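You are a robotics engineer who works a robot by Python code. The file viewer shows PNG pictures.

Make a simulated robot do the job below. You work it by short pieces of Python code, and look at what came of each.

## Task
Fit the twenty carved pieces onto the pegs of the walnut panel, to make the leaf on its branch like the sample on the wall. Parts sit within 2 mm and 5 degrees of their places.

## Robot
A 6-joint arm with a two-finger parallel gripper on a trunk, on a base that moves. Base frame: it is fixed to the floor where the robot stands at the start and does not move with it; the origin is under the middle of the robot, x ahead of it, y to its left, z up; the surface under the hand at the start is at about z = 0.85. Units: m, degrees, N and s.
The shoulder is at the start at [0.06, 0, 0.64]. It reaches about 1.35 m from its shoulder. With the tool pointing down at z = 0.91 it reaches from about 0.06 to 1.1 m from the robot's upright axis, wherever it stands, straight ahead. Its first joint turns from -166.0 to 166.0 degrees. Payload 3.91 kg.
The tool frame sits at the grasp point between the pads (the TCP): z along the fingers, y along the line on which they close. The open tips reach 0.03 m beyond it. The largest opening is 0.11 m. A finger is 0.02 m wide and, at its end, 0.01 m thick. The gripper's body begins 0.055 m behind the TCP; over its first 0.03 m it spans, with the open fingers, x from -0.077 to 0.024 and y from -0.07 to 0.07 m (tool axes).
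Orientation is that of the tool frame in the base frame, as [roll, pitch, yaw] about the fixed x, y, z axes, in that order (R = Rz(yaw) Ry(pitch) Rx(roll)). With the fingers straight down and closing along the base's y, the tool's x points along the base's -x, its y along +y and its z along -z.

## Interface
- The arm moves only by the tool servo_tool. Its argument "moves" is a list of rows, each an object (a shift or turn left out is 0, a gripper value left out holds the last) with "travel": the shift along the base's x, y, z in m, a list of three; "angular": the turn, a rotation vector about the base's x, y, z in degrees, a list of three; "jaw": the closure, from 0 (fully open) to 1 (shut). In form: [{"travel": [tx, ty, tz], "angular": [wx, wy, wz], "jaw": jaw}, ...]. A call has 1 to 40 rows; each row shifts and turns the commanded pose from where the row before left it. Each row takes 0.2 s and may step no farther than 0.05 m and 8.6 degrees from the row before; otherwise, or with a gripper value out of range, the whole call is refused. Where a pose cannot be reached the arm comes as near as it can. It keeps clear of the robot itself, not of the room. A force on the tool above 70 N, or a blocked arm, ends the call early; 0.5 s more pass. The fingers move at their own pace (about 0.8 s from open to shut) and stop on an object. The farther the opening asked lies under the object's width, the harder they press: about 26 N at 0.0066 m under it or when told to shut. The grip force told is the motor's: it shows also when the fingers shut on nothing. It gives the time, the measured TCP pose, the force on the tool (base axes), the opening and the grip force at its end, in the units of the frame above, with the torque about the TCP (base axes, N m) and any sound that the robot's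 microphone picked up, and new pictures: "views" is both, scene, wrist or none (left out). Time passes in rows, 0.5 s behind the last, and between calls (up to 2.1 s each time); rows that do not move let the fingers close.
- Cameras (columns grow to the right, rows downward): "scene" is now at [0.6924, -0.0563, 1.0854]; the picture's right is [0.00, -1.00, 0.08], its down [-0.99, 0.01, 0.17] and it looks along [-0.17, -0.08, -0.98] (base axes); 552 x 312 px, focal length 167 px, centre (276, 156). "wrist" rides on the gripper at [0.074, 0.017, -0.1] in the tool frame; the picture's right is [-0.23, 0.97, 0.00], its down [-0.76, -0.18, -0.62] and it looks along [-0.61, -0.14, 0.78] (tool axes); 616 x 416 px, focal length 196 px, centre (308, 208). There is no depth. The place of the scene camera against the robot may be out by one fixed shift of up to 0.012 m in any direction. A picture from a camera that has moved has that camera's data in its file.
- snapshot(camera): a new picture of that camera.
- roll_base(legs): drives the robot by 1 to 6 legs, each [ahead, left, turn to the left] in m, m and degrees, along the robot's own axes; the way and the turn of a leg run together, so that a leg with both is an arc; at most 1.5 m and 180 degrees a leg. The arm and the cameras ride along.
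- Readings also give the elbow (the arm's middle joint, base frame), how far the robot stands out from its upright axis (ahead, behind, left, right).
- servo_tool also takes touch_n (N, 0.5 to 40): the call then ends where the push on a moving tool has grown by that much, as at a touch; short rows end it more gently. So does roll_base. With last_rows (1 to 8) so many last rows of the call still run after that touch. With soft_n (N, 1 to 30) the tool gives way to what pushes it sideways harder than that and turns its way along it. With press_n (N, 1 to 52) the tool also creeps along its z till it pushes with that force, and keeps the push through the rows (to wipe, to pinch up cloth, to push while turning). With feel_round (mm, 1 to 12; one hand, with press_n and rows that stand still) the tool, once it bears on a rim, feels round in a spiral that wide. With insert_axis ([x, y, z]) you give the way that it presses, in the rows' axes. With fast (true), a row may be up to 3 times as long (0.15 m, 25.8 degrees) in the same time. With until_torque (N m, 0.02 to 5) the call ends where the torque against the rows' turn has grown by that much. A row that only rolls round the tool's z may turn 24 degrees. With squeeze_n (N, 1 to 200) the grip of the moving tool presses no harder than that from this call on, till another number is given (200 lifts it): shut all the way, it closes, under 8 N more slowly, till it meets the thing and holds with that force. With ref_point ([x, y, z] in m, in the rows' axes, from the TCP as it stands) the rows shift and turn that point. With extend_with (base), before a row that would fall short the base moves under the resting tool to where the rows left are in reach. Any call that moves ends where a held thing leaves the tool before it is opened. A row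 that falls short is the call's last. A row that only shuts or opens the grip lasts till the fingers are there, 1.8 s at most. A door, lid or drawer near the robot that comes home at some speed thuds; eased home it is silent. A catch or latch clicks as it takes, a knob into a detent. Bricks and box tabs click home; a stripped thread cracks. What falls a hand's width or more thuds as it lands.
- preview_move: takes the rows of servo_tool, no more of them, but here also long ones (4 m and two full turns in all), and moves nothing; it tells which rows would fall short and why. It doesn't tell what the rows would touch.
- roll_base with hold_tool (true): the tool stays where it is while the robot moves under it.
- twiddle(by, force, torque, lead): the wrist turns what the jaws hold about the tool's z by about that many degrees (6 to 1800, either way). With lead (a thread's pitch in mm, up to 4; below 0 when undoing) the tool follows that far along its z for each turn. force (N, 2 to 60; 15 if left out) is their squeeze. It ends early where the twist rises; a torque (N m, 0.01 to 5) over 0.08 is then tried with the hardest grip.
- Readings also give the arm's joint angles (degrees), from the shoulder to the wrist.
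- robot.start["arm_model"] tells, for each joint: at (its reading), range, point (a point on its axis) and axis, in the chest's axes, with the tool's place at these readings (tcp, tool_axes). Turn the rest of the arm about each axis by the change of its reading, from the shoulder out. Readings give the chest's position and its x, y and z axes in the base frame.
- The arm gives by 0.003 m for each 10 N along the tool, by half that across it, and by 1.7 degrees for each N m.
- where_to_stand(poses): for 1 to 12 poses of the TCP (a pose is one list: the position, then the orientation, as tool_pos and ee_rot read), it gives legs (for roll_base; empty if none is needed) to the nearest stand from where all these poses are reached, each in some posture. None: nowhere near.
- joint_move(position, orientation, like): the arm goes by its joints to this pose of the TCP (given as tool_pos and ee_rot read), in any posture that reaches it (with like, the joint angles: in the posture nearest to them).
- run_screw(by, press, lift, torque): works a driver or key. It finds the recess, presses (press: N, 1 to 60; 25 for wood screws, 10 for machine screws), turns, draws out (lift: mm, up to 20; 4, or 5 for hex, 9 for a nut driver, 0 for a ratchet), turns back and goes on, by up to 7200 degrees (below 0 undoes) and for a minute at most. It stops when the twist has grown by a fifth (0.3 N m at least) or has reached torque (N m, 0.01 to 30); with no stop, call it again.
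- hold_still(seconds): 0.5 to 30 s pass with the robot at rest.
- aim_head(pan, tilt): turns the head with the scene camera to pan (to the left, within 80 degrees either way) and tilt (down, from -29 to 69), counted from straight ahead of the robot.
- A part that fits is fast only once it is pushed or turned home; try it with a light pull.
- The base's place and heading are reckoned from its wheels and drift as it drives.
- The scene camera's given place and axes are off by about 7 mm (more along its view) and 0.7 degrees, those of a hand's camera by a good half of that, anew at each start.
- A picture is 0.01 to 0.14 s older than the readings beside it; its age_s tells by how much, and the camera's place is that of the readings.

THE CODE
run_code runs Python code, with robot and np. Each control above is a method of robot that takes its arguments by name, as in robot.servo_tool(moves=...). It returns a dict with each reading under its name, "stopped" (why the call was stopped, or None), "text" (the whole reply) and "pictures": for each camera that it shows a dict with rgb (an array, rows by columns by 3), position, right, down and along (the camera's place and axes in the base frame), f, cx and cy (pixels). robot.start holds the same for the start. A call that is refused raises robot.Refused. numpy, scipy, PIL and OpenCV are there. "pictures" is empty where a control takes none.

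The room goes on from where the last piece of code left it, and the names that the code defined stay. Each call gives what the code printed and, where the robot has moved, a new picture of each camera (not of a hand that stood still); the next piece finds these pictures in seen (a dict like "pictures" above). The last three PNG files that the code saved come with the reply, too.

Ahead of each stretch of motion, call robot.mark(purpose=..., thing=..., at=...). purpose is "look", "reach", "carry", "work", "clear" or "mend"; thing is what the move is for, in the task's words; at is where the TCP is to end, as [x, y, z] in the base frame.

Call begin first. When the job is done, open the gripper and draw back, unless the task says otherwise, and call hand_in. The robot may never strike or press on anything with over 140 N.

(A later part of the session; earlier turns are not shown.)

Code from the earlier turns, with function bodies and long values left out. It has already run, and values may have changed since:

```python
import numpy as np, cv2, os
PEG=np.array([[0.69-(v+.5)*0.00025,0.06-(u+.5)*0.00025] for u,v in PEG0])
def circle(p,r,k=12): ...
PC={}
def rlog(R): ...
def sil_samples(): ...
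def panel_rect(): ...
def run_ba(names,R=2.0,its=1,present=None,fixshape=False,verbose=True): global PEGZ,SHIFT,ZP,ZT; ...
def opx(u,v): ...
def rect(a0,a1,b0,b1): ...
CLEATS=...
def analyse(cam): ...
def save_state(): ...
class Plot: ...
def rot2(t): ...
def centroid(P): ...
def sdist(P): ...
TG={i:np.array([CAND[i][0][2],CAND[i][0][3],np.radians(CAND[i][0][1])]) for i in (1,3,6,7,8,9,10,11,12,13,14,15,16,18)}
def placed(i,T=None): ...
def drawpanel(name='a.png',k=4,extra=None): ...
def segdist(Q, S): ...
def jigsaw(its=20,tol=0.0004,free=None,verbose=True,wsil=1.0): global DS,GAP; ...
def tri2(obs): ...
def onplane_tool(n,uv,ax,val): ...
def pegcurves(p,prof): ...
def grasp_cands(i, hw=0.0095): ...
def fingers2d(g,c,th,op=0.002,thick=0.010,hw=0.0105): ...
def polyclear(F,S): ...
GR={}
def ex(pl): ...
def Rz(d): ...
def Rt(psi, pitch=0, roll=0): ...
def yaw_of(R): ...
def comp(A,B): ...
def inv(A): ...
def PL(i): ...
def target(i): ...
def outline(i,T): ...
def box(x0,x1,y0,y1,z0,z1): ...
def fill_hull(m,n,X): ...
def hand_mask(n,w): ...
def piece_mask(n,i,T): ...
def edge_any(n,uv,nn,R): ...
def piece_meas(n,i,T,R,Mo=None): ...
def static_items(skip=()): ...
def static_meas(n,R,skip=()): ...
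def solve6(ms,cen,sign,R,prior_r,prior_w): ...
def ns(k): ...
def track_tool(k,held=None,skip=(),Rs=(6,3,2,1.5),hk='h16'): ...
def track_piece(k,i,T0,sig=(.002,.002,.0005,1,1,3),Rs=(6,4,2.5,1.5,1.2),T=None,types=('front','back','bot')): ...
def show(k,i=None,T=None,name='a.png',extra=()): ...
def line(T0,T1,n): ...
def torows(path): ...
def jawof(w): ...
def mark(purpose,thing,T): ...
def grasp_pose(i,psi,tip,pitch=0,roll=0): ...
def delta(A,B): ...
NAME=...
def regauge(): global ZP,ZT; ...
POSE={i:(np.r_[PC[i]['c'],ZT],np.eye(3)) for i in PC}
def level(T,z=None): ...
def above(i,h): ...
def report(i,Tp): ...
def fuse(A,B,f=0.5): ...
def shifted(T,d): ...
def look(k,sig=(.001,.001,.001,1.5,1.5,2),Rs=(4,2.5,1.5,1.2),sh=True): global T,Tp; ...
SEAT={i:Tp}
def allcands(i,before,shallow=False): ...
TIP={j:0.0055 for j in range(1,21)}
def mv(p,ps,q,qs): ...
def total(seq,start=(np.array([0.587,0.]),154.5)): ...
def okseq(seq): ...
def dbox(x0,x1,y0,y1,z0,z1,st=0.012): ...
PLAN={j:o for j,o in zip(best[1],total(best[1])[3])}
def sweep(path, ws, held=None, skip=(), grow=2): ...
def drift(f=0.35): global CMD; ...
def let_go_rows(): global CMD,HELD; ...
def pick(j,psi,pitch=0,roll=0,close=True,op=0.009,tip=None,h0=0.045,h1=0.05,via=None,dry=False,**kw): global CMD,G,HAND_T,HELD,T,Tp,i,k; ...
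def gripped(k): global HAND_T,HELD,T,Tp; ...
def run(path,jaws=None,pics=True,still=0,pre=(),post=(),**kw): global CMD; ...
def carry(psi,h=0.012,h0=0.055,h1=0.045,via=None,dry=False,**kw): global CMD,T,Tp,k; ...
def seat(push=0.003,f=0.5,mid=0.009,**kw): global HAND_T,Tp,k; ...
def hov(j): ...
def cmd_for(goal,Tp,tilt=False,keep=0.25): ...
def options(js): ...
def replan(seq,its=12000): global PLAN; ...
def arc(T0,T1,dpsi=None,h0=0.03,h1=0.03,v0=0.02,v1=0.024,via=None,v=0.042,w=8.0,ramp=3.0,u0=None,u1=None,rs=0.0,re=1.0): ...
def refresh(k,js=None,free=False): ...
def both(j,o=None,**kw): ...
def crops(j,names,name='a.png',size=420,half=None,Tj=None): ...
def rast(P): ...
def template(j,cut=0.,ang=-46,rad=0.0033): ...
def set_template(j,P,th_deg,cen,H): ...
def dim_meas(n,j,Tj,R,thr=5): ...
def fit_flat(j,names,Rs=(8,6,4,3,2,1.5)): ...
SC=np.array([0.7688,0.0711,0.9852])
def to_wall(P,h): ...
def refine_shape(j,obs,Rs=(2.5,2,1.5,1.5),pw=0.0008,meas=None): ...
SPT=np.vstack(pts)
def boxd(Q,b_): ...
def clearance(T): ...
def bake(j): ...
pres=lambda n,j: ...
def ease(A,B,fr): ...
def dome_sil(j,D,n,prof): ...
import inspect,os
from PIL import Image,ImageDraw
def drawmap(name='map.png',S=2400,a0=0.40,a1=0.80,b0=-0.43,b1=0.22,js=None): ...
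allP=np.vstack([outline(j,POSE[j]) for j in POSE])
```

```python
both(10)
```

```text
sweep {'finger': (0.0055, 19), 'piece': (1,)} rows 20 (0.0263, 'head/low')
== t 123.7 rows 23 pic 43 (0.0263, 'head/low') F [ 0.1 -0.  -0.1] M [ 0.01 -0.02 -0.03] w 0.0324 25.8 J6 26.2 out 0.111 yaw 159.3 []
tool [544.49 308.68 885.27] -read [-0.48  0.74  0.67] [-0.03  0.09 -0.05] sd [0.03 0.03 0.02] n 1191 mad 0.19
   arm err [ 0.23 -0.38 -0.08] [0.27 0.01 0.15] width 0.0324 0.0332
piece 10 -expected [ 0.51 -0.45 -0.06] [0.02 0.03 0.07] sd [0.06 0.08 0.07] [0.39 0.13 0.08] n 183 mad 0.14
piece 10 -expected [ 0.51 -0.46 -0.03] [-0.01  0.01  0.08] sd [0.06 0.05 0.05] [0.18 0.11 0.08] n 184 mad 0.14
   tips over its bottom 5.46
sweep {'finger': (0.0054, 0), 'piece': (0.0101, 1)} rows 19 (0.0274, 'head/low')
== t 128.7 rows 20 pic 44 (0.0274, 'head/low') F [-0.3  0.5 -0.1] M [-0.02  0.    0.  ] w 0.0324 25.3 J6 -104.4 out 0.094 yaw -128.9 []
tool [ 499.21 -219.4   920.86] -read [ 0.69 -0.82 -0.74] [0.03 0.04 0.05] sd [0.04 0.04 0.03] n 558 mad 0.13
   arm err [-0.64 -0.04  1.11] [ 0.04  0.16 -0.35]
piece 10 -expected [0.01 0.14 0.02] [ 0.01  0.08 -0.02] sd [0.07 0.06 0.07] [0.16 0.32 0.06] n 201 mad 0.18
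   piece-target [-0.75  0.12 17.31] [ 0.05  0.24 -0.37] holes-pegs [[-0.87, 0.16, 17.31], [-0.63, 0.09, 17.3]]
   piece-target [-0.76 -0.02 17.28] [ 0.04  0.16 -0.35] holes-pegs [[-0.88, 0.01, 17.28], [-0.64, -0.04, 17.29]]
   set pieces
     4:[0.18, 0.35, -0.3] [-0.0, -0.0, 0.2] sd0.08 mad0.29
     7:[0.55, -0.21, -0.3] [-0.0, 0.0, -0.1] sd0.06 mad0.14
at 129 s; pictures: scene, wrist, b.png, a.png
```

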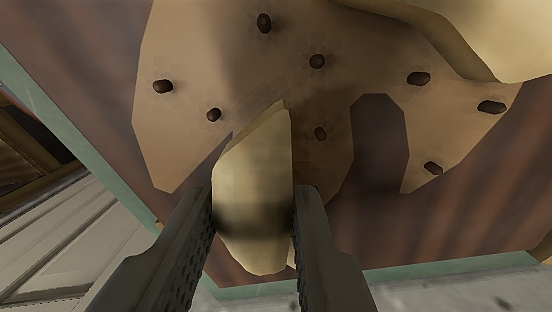

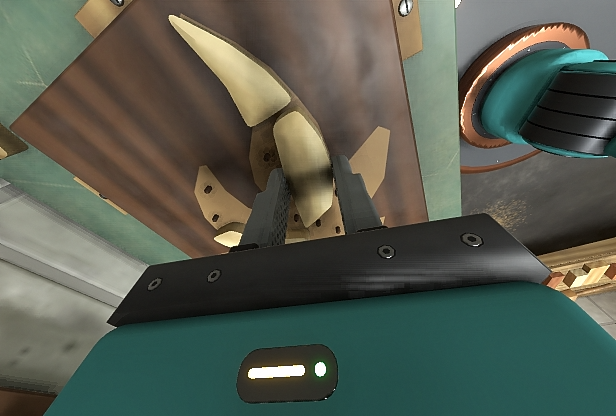

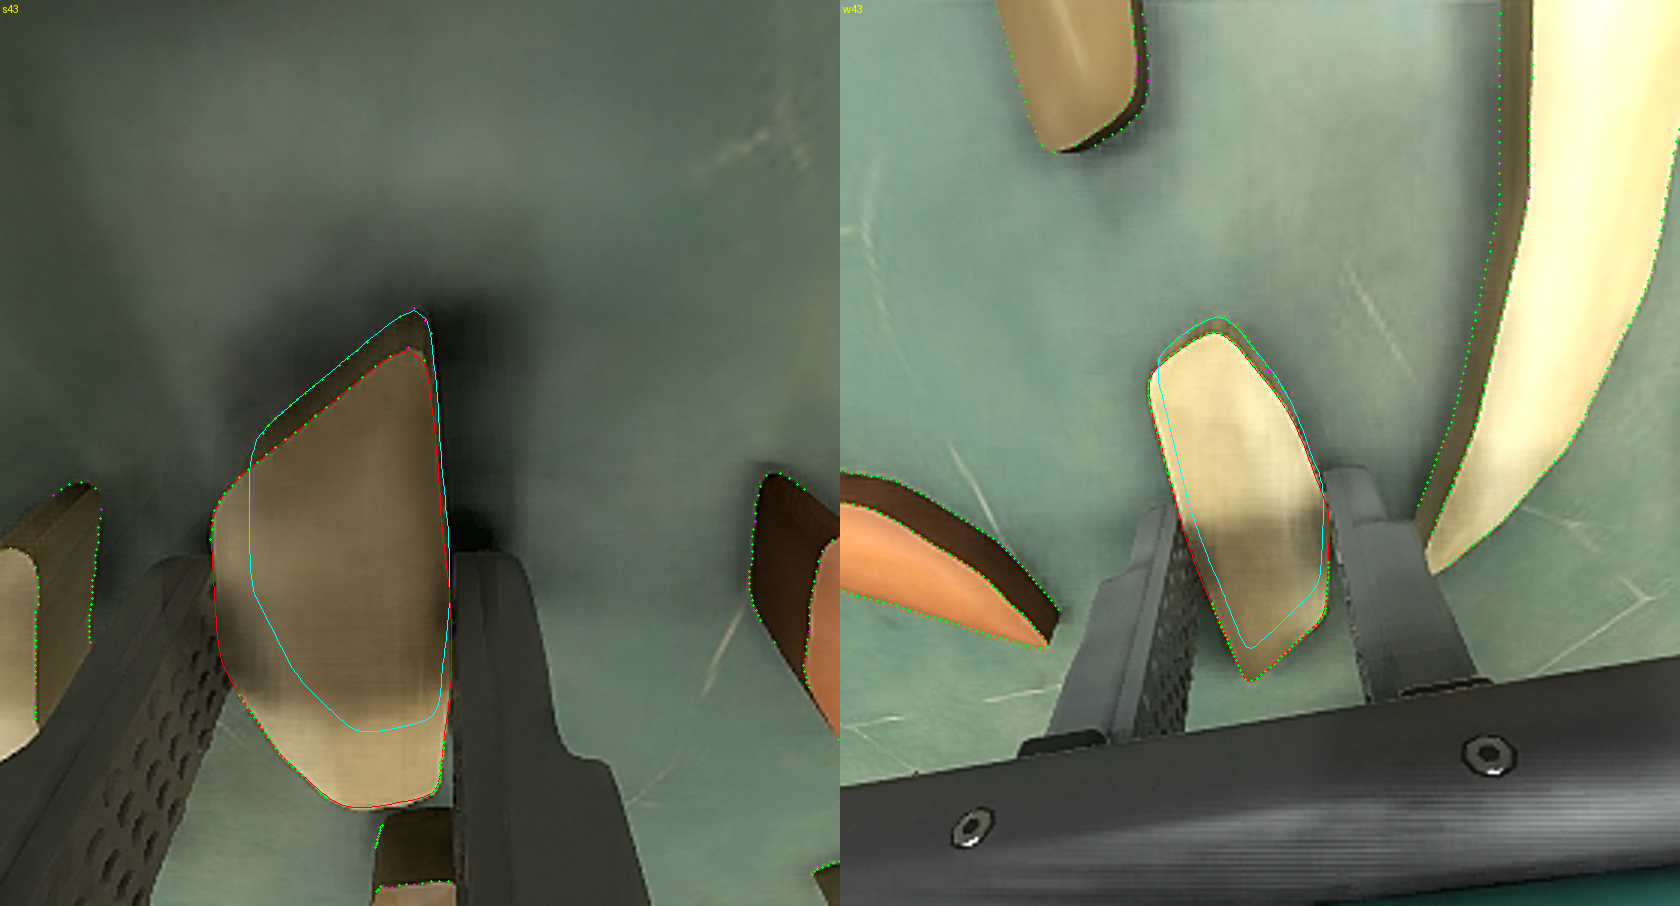

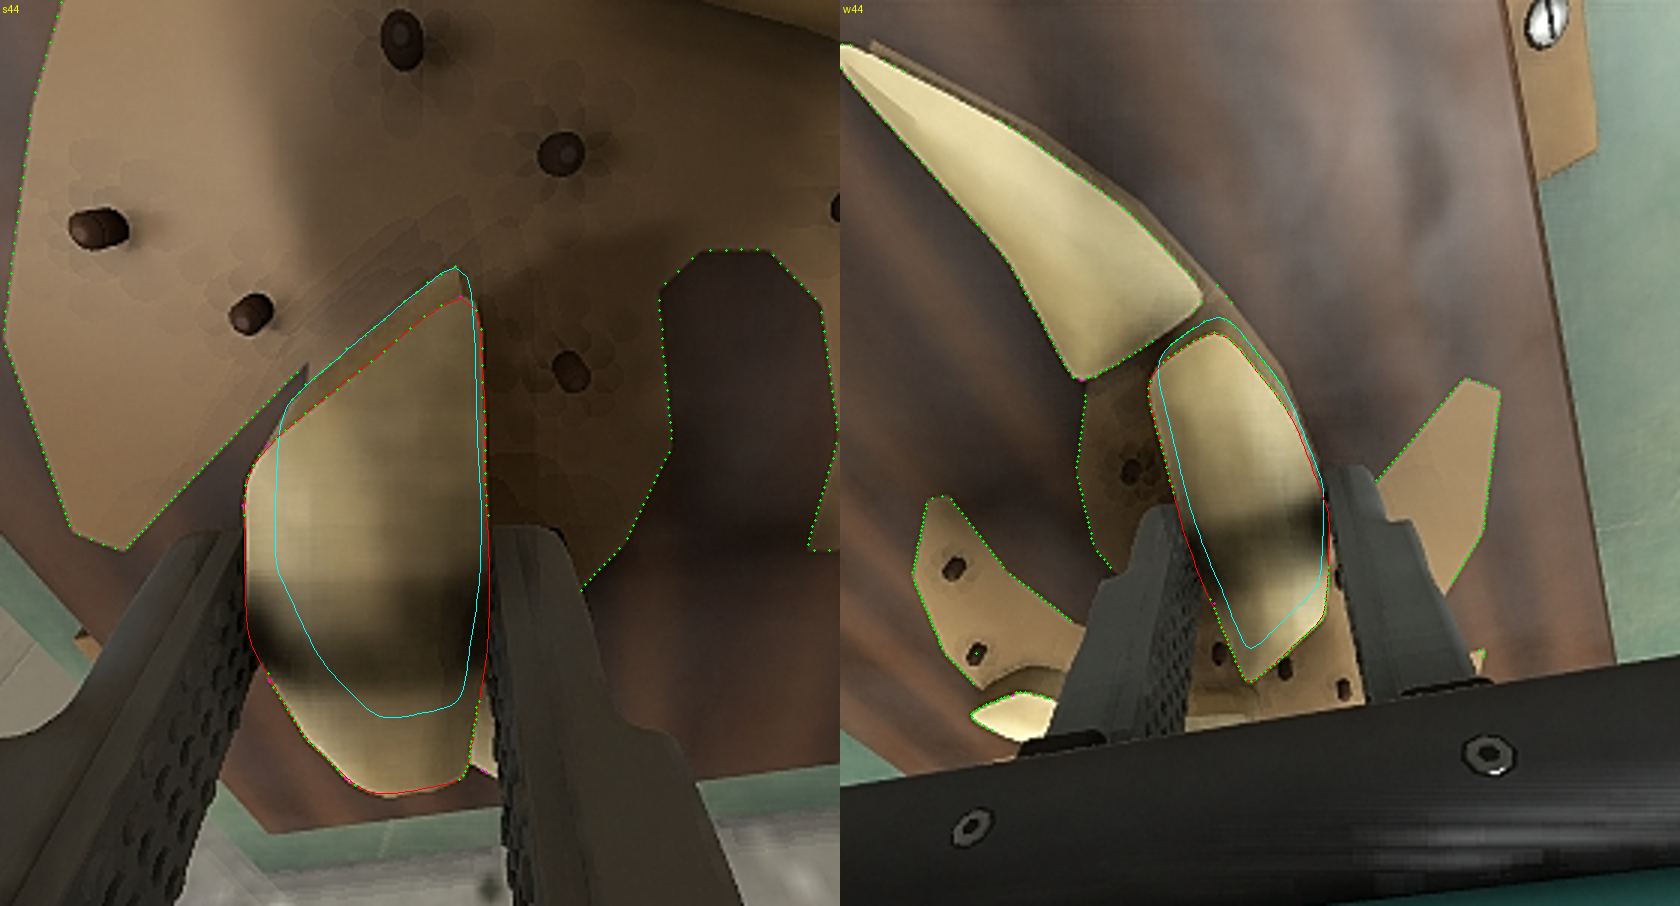

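```python
seat()
```

```text
sweep (0.0058, 1)
== t 130.9 rows 10 pic 45 (0.023, 'head/low') F [-1.8 -2.6  7.9] M [-0.   -0.04  0.02] w 0.0324 26.1 J6 -104.7 out 0.093 yaw -128.5 []
tool [ 499.86 -219.31  903.29] -read [ 0.06 -0.1   0.29] [0.03 0.02 0.11] sd [0.03 0.03 0.02] n 490 mad 0.11
   arm err [-0.2   0.14  3.21] [0.01 0.01 0.04]
piece 10 -expected [-0.04  0.08 -0.  ] [ 0.08  0.2  -0.  ] sd [0.08 0.06 0.08] [0.19 0.4  0.06] n 193 mad 0.18
   piece-target [-0.12  0.23 -0.27] [0.13 0.38 0.1 ] holes-pegs [[-0.08, 0.22, -0.28], [-0.15, 0.23, -0.26]]
   piece-target [-0.08  0.15 -0.27] [0.04 0.18 0.1 ] holes-pegs [[-0.04, 0.14, -0.27], [-0.11, 0.15, -0.27]]
at 131 s; pictures: scene, wrist, a.png
```

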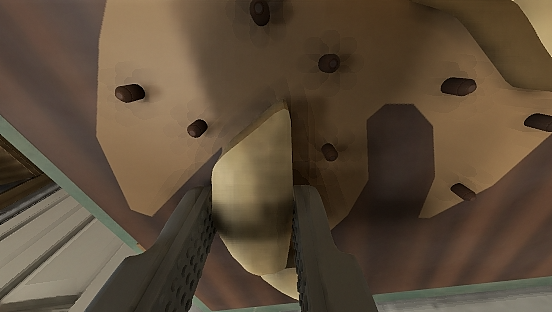

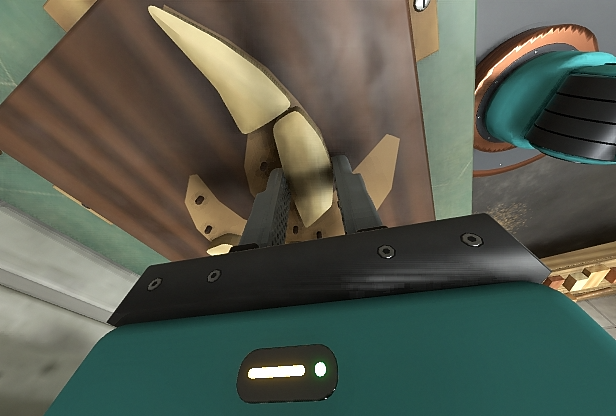

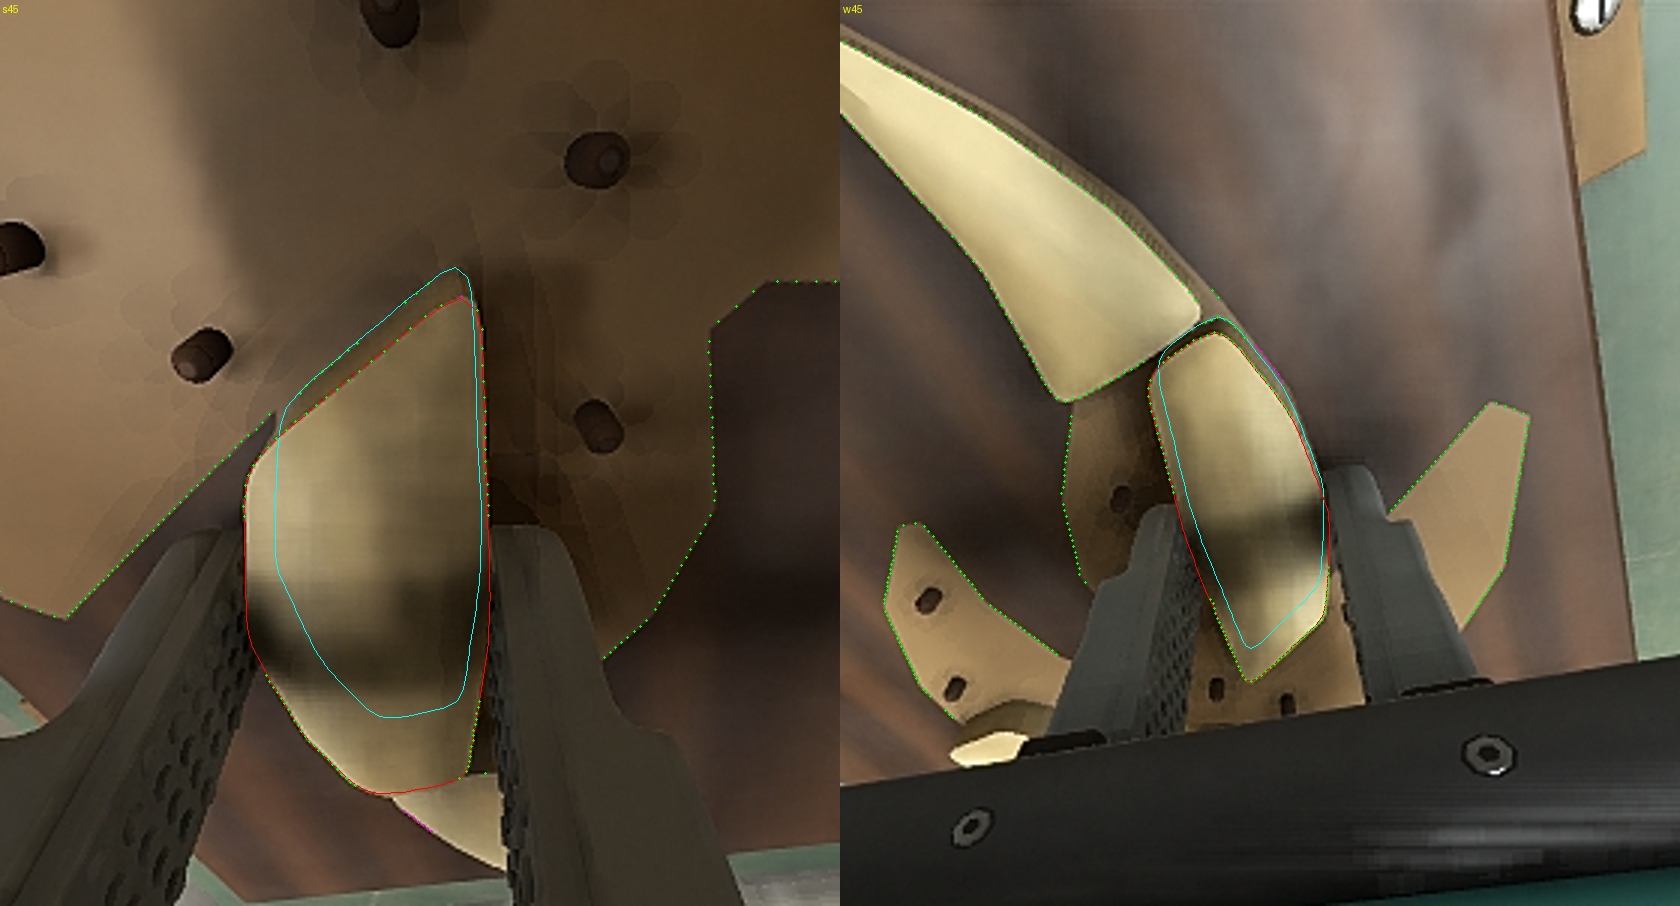

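```python
both(12,op=0.007)
```

```text
sweep {'finger': (0.0055, 14), 'piece': (1,)} rows 15 (0.0265, 'head/low')
== t 135.7 rows 18 pic 46 (0.0265, 'head/low') F [-0.1  0.3 -0.2] M [-0.   -0.02  0.03] w 0.0185 25.8 J6 10.5 out 0.112 yaw 158.8 []
tool [546.33 146.25 884.18] -read [ 0.3  -0.53  0.28] [0.   0.04 0.05] sd [0.02 0.02 0.02] n 1099 mad 0.17
   arm err [-0.56  0.81 -1.17] [0.1  0.15 0.25] width 0.0185 0.0201
piece 12 -expected [-0.06  0.71  0.08] [-0.51 -0.11  0.21] sd [0.09 0.13 0.11] [0.64 0.21 0.13] n 116 mad 0.34
piece 12 -expected [-0.07  0.81  0.01] [-0.02 -0.01  0.24] sd [0.08 0.06 0.07] [0.19 0.14 0.12] n 116 mad 0.30
   tips over its bottom 4.32
sweep {'finger': (0.0051, 0), 'piece': (0.0103, 1)} rows 12 (0.027, 'head/low')
== t 138.9 rows 13 pic 47 (0.027, 'head/low') F [0.3 0.1 0. ] M [-0.    0.01  0.  ] w 0.0185 26.2 J6 -66.5 out 0.107 yaw -146.6 []
tool [519.15 -45.52 923.29] -read [-0.43 -0.33 -0.31] [ 0.1  -0.08 -0.03] sd [0.03 0.02 0.02] n 1328 mad 0.18
   arm err [0.54 0.15 0.84] [ 0.07 -0.2  -0.08]
piece 12 -expected [0.09 0.03 0.16] [-0.23 -0.54  0.11] sd [0.11 0.09 0.11] [0.33 0.49 0.13] n 113 mad 0.32
   piece-target [ 0.75  0.23 21.  ] [-0.16 -0.75  0.03] holes-pegs [[0.74, 0.23, 21.11], [0.76, 0.22, 20.83]]
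   piece-target [ 0.66  0.2  20.84] [ 0.07 -0.2  -0.08] holes-pegs [[0.69, 0.18, 20.92], [0.63, 0.22, 20.75]]
   set pieces
     15:[0.14, -0.45, -0.3] [0.0, 0.0, 0.3] sd0.05 mad0.37
     4:[0.1, 0.37, -0.29] [-0.0, 0.0, 0.3] sd0.05 mad0.22
     20:[0.23, -0.25, -0.3] [0.0, -0.0, 0.3] sd0.08 mad0.41
at 139 s; pictures: scene, wrist, b.png, a.png
```

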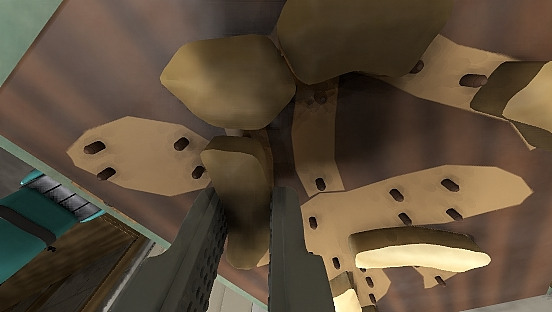

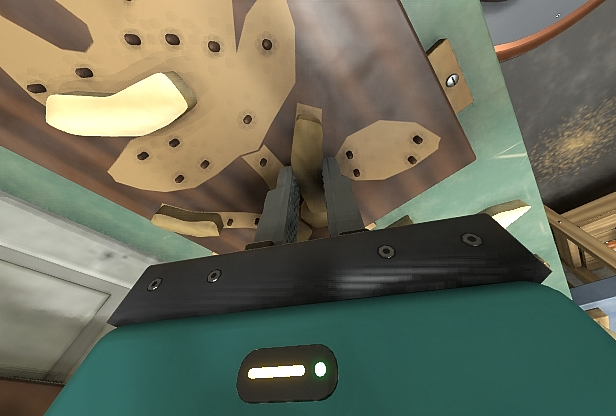

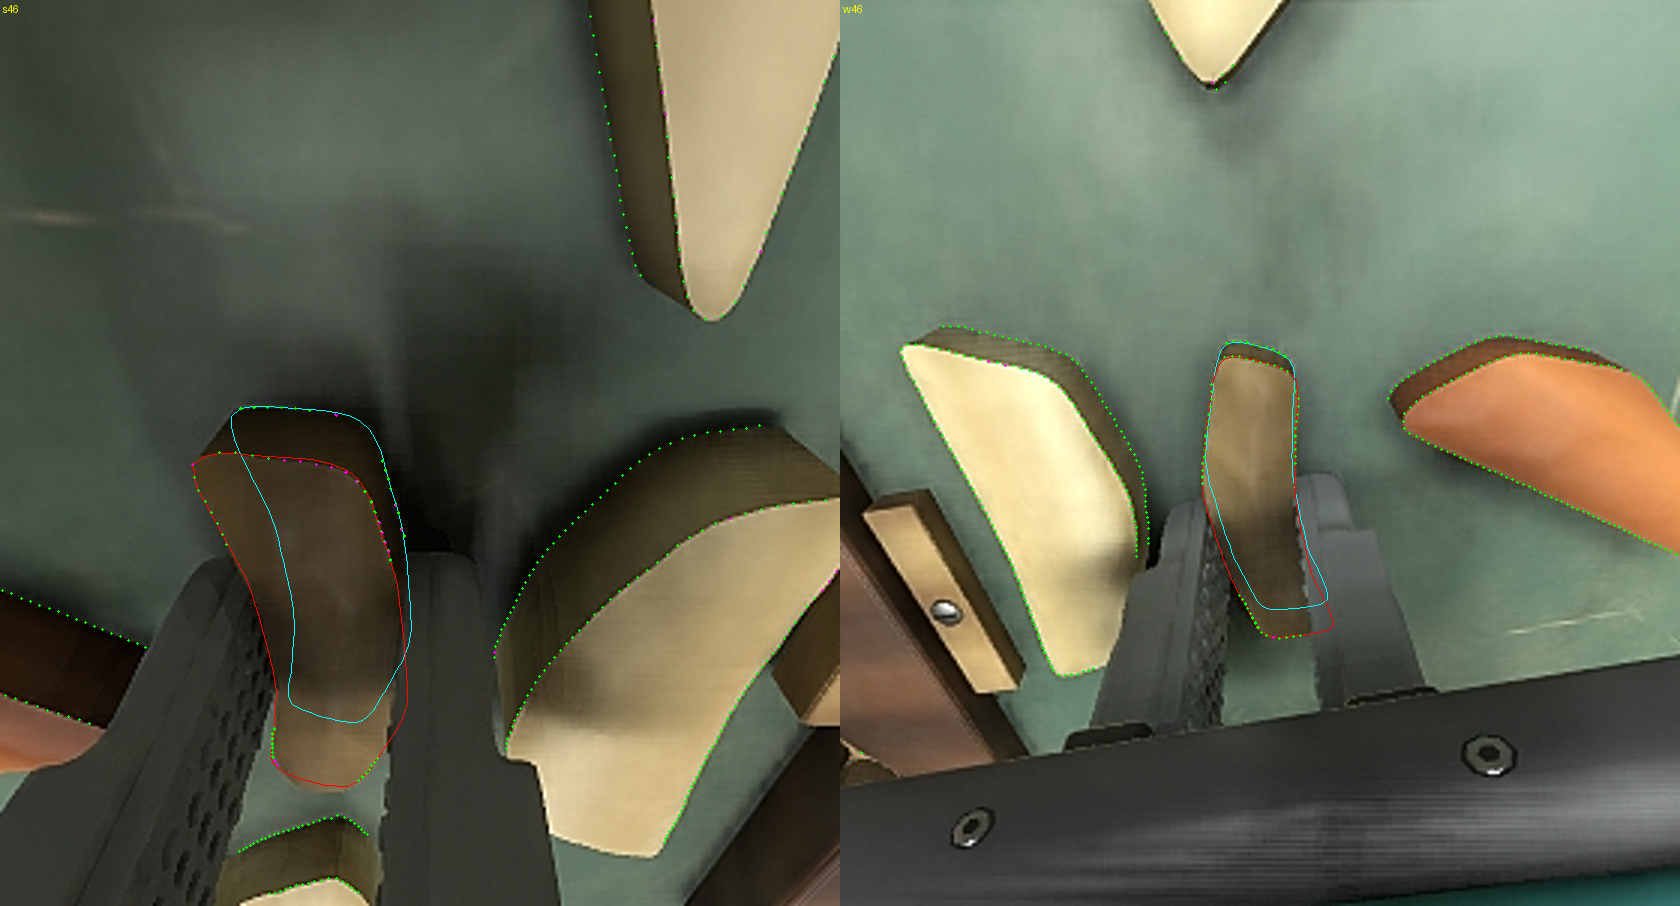

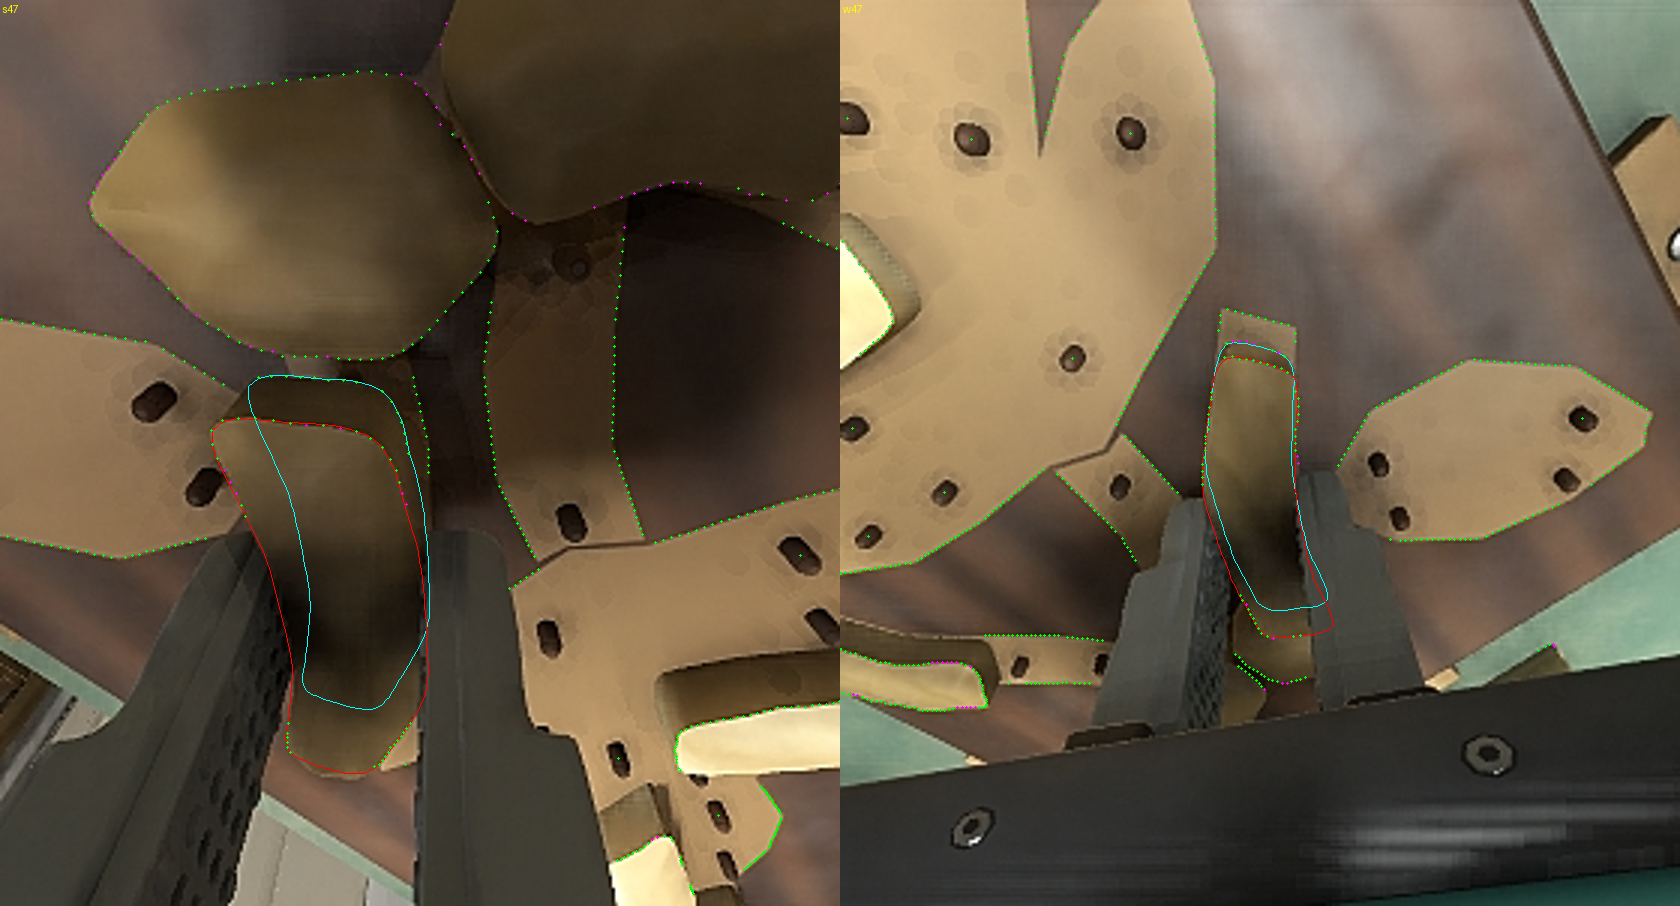

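```python
seat()
```

```text
sweep (0.0046, 1)
== t 141.2 rows 11 pic 48 (0.0221, 'head/low') F [-0.6 -1.2  7.2] M [0.01 0.02 0.02] w 0.0185 26.1 J6 -66.6 out 0.108 yaw -146.6 []
tool [518.69 -46.17 902.08] -read [ 0.23  0.19 -0.42] [ 0.09 -0.01 -0.06] sd [0.02 0.02 0.02] n 1042 mad 0.17
   arm err [ 0.33 -0.41  3.15] [ 0.04 -0.11 -0.06]
piece 12 -expected [0.11 0.07 0.06] [-0.13 -0.15  0.06] sd [0.1  0.09 0.11] [0.34 0.44 0.13] n 105 mad 0.32
   piece-target [ 0.39 -0.35 -0.24] [-0.15 -0.71  0.01] holes-pegs [[0.39, -0.35, -0.14], [0.4, -0.36, -0.4]]
   piece-target [ 0.29 -0.42 -0.29] [-0.02 -0.55 -0.05] holes-pegs [[0.31, -0.43, -0.18], [0.27, -0.4, -0.46]]
at 141 s; pictures: scene, wrist, a.png
```

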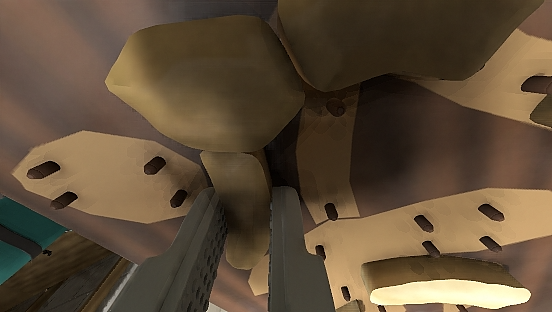

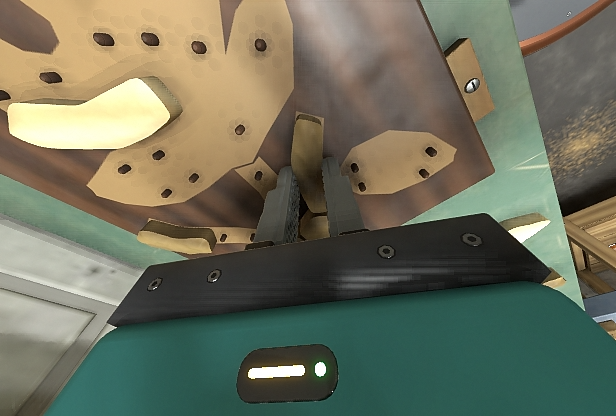

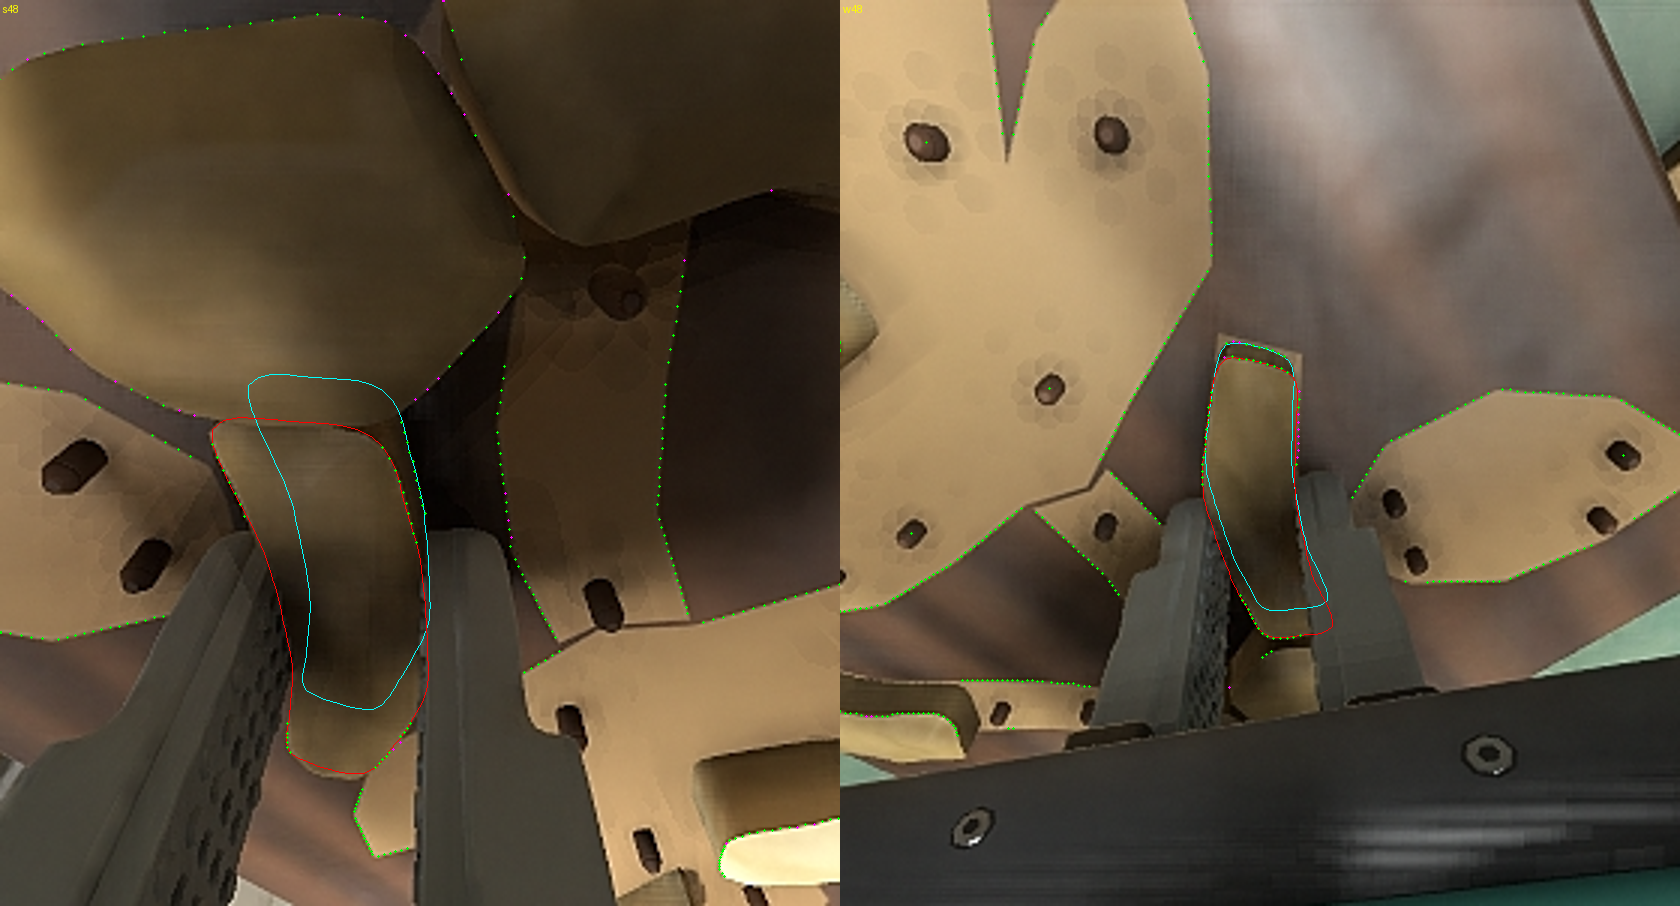

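```python
both(16)
```

```text
sweep {'finger': (0.0048, 0), 'piece': (1,)} rows 15 (0.0255, 'head/low')
== t 146.7 rows 18 pic 49 (0.0255, 'head/low') F [-0.  -0.   0.4] M [0.01 0.04 0.01] w 0.0207 26.1 J6 20.1 out 0.111 yaw 171.9 []
tool [417.78 292.5  885.77] -read [ 0.36  0.16 -0.63] [-0.   -0.02 -0.11] sd [0.05 0.08 0.04] n 398 mad 0.16
   arm err [-2.01  0.52  0.42] [0.04 0.2  0.19] width 0.0207 0.0221
piece 16 -expected [0.15 0.6  0.16] [-0.4  -0.02 -1.33] sd [0.09 0.16 0.12] [0.81 0.25 0.19] n 109 mad 0.19
piece 16 -expected [0.16 0.7  0.05] [-0.02  0.01 -1.38] sd [0.07 0.06 0.08] [0.19 0.15 0.17] n 110 mad 0.23
   tips over its bottom 5.88
sweep {'finger': (0.0056, 0), 'piece': (0.0103, 1)} rows 15 (0.0276, 'head/low')
== t 151.0 rows 16 pic 50 (0.0276, 'head/low') F [-0.2  0.5  0. ] M [0.   0.02 0.03] w 0.0207 26.4 J6 -89.8 out 0.089 yaw -125.3 []
tool [549.27 -67.79 925.64] -read [ 0.16  1.12 -0.46] [-0.01 -0.01 -0.04] sd [0.04 0.03 0.02] n 1247 mad 0.18
   arm err [-0.   -1.59 -0.68] [ 0.15 -0.05 -0.09]
piece 16 -expected [0.06 0.13 0.02] [ 0.04 -0.13  0.06] sd [0.14 0.12 0.14] [0.39 0.69 0.2 ] n 93 mad 0.22
   piece-target [ 0.12 -1.38 21.73] [ 0.19 -0.18 -0.03] holes-pegs [[0.13, -1.39, 21.84], [0.11, -1.38, 21.63]]
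   piece-target [ 0.05 -1.51 21.7 ] [ 0.15 -0.05 -0.09] holes-pegs [[0.09, -1.53, 21.78], [0.02, -1.49, 21.64]]
   set pieces
     4:[0.12, 0.36, -0.29] [0.0, -0.0, 0.2] sd0.05 mad0.19
     20:[0.14, -0.22, -0.3] [0.0, -0.0, -0.0] sd0.06 mad0.34
     10:[-0.06, 0.12, -0.3] [-0.0, -0.0, 0.0] sd0.23 mad0.33
     12:[0.17, -0.42, -0.3] [-0.0, 0.0, -0.1] sd0.09 mad0.33
at 151 s; pictures: scene, wrist, b.png, a.png
```

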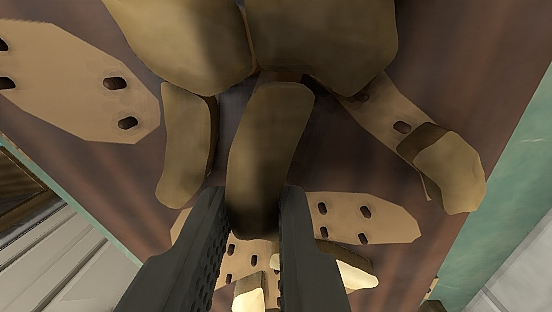

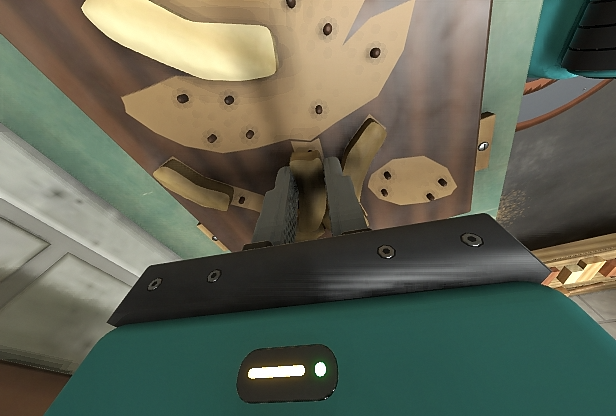

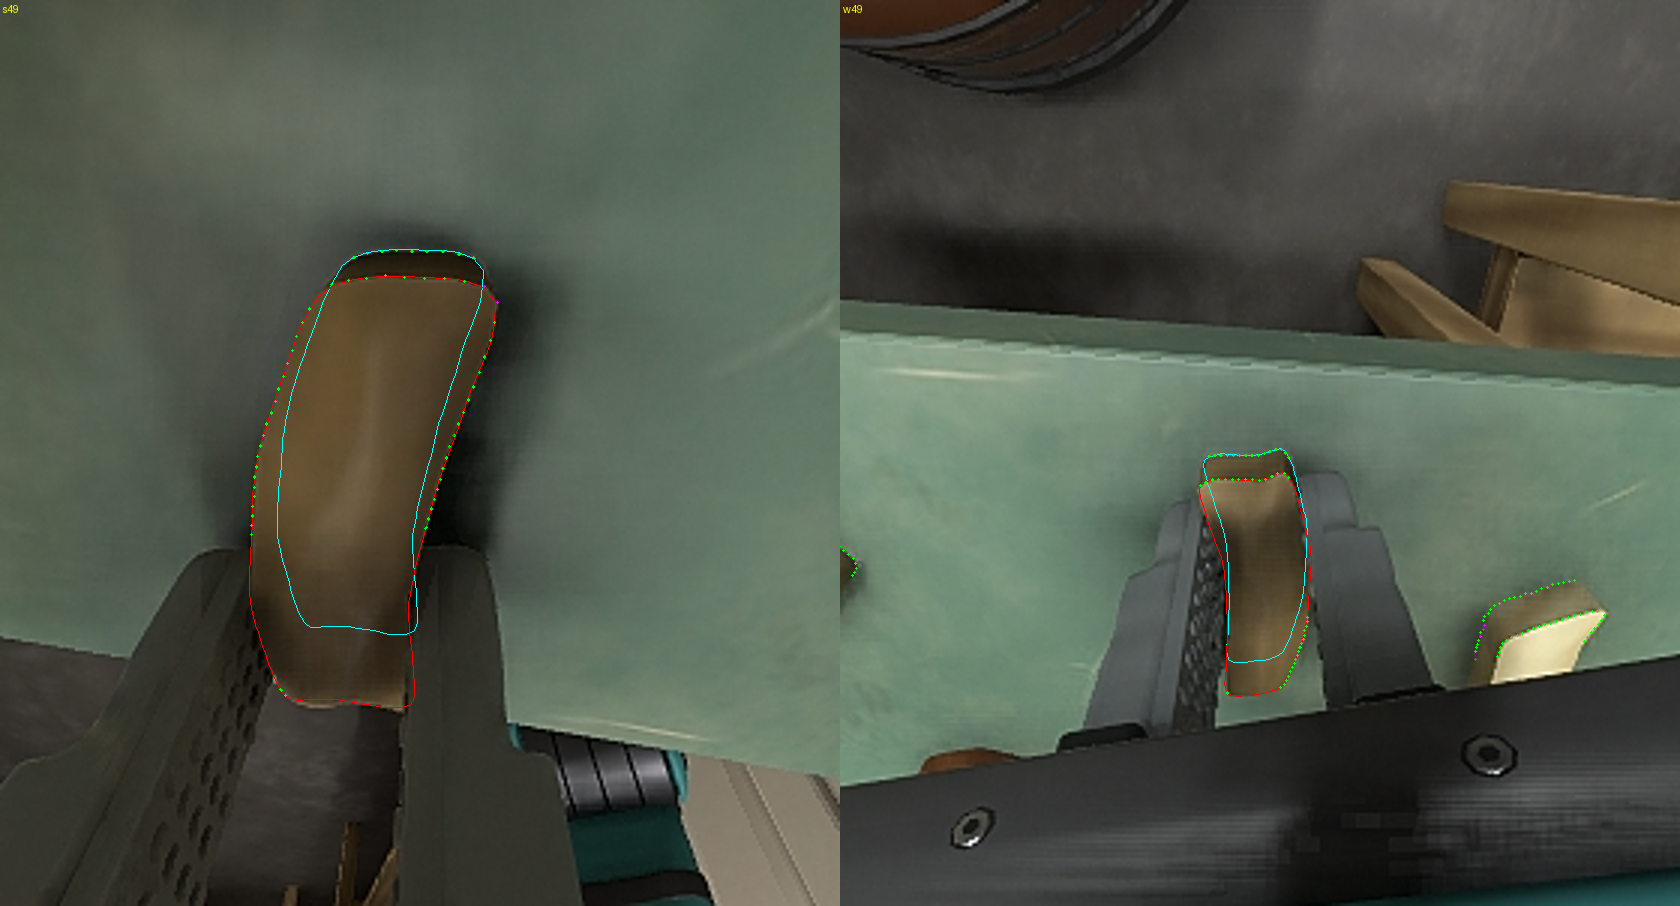

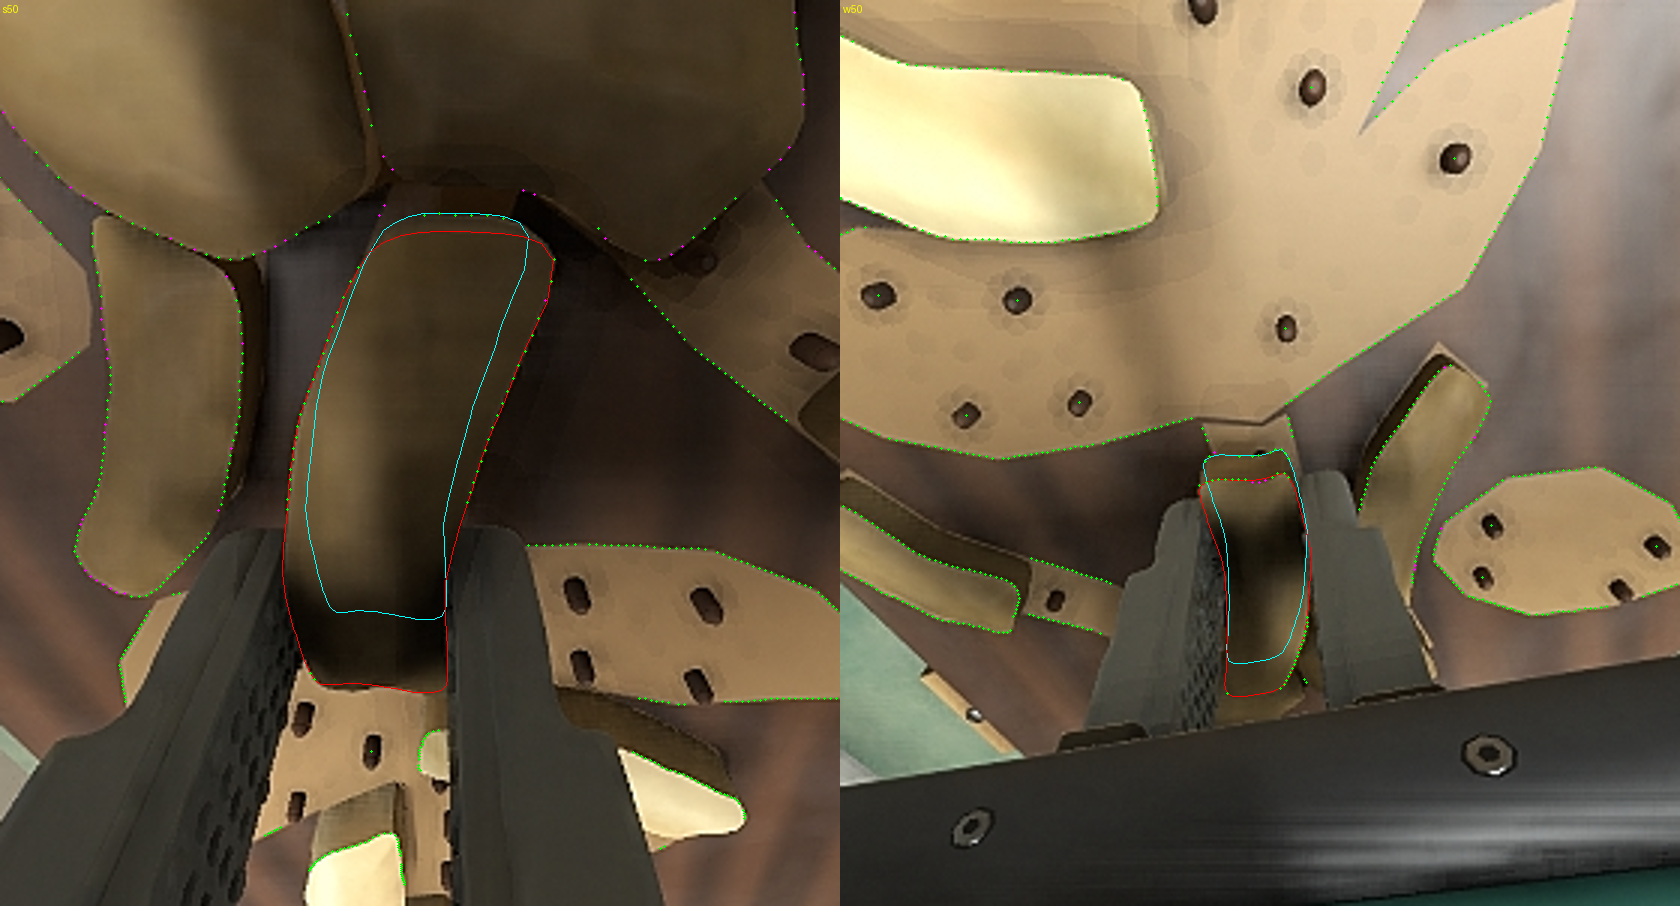

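```python
seat()
```

```text
sweep (0.0063, 1)
== t 153.3 rows 11 pic 51 (0.0238, 'head/low') F [-2.4 -2.8  6.9] M [0.01 0.04 0.05] w 0.0207 26.6 J6 -89.6 out 0.090 yaw -125.3 []
tool [549.69 -66.22 903.41] -read [ 1.32 -0.38  0.61] [-0.04 -0.03 -0.02] sd [0.03 0.02 0.02] n 997 mad 0.22
   arm err [ 0.49 -0.13  2.67] [ 0.1  -0.04 -0.05]
piece 16 -expected [0.09 0.22 0.1 ] [ 0.28 -0.03 -0.06] sd [0.16 0.16 0.15] [0.48 0.86 0.2 ] n 92 mad 0.24
   piece-target [ 0.61  0.39 -0.39] [ 0.52 -0.18 -0.09] holes-pegs [[0.65, 0.36, -0.14], [0.57, 0.4, -0.61]]
   piece-target [ 0.52  0.17 -0.49] [ 0.24 -0.15 -0.03] holes-pegs [[0.53, 0.16, -0.36], [0.51, 0.18, -0.61]]
at 153 s; pictures: scene, wrist, a.png
```

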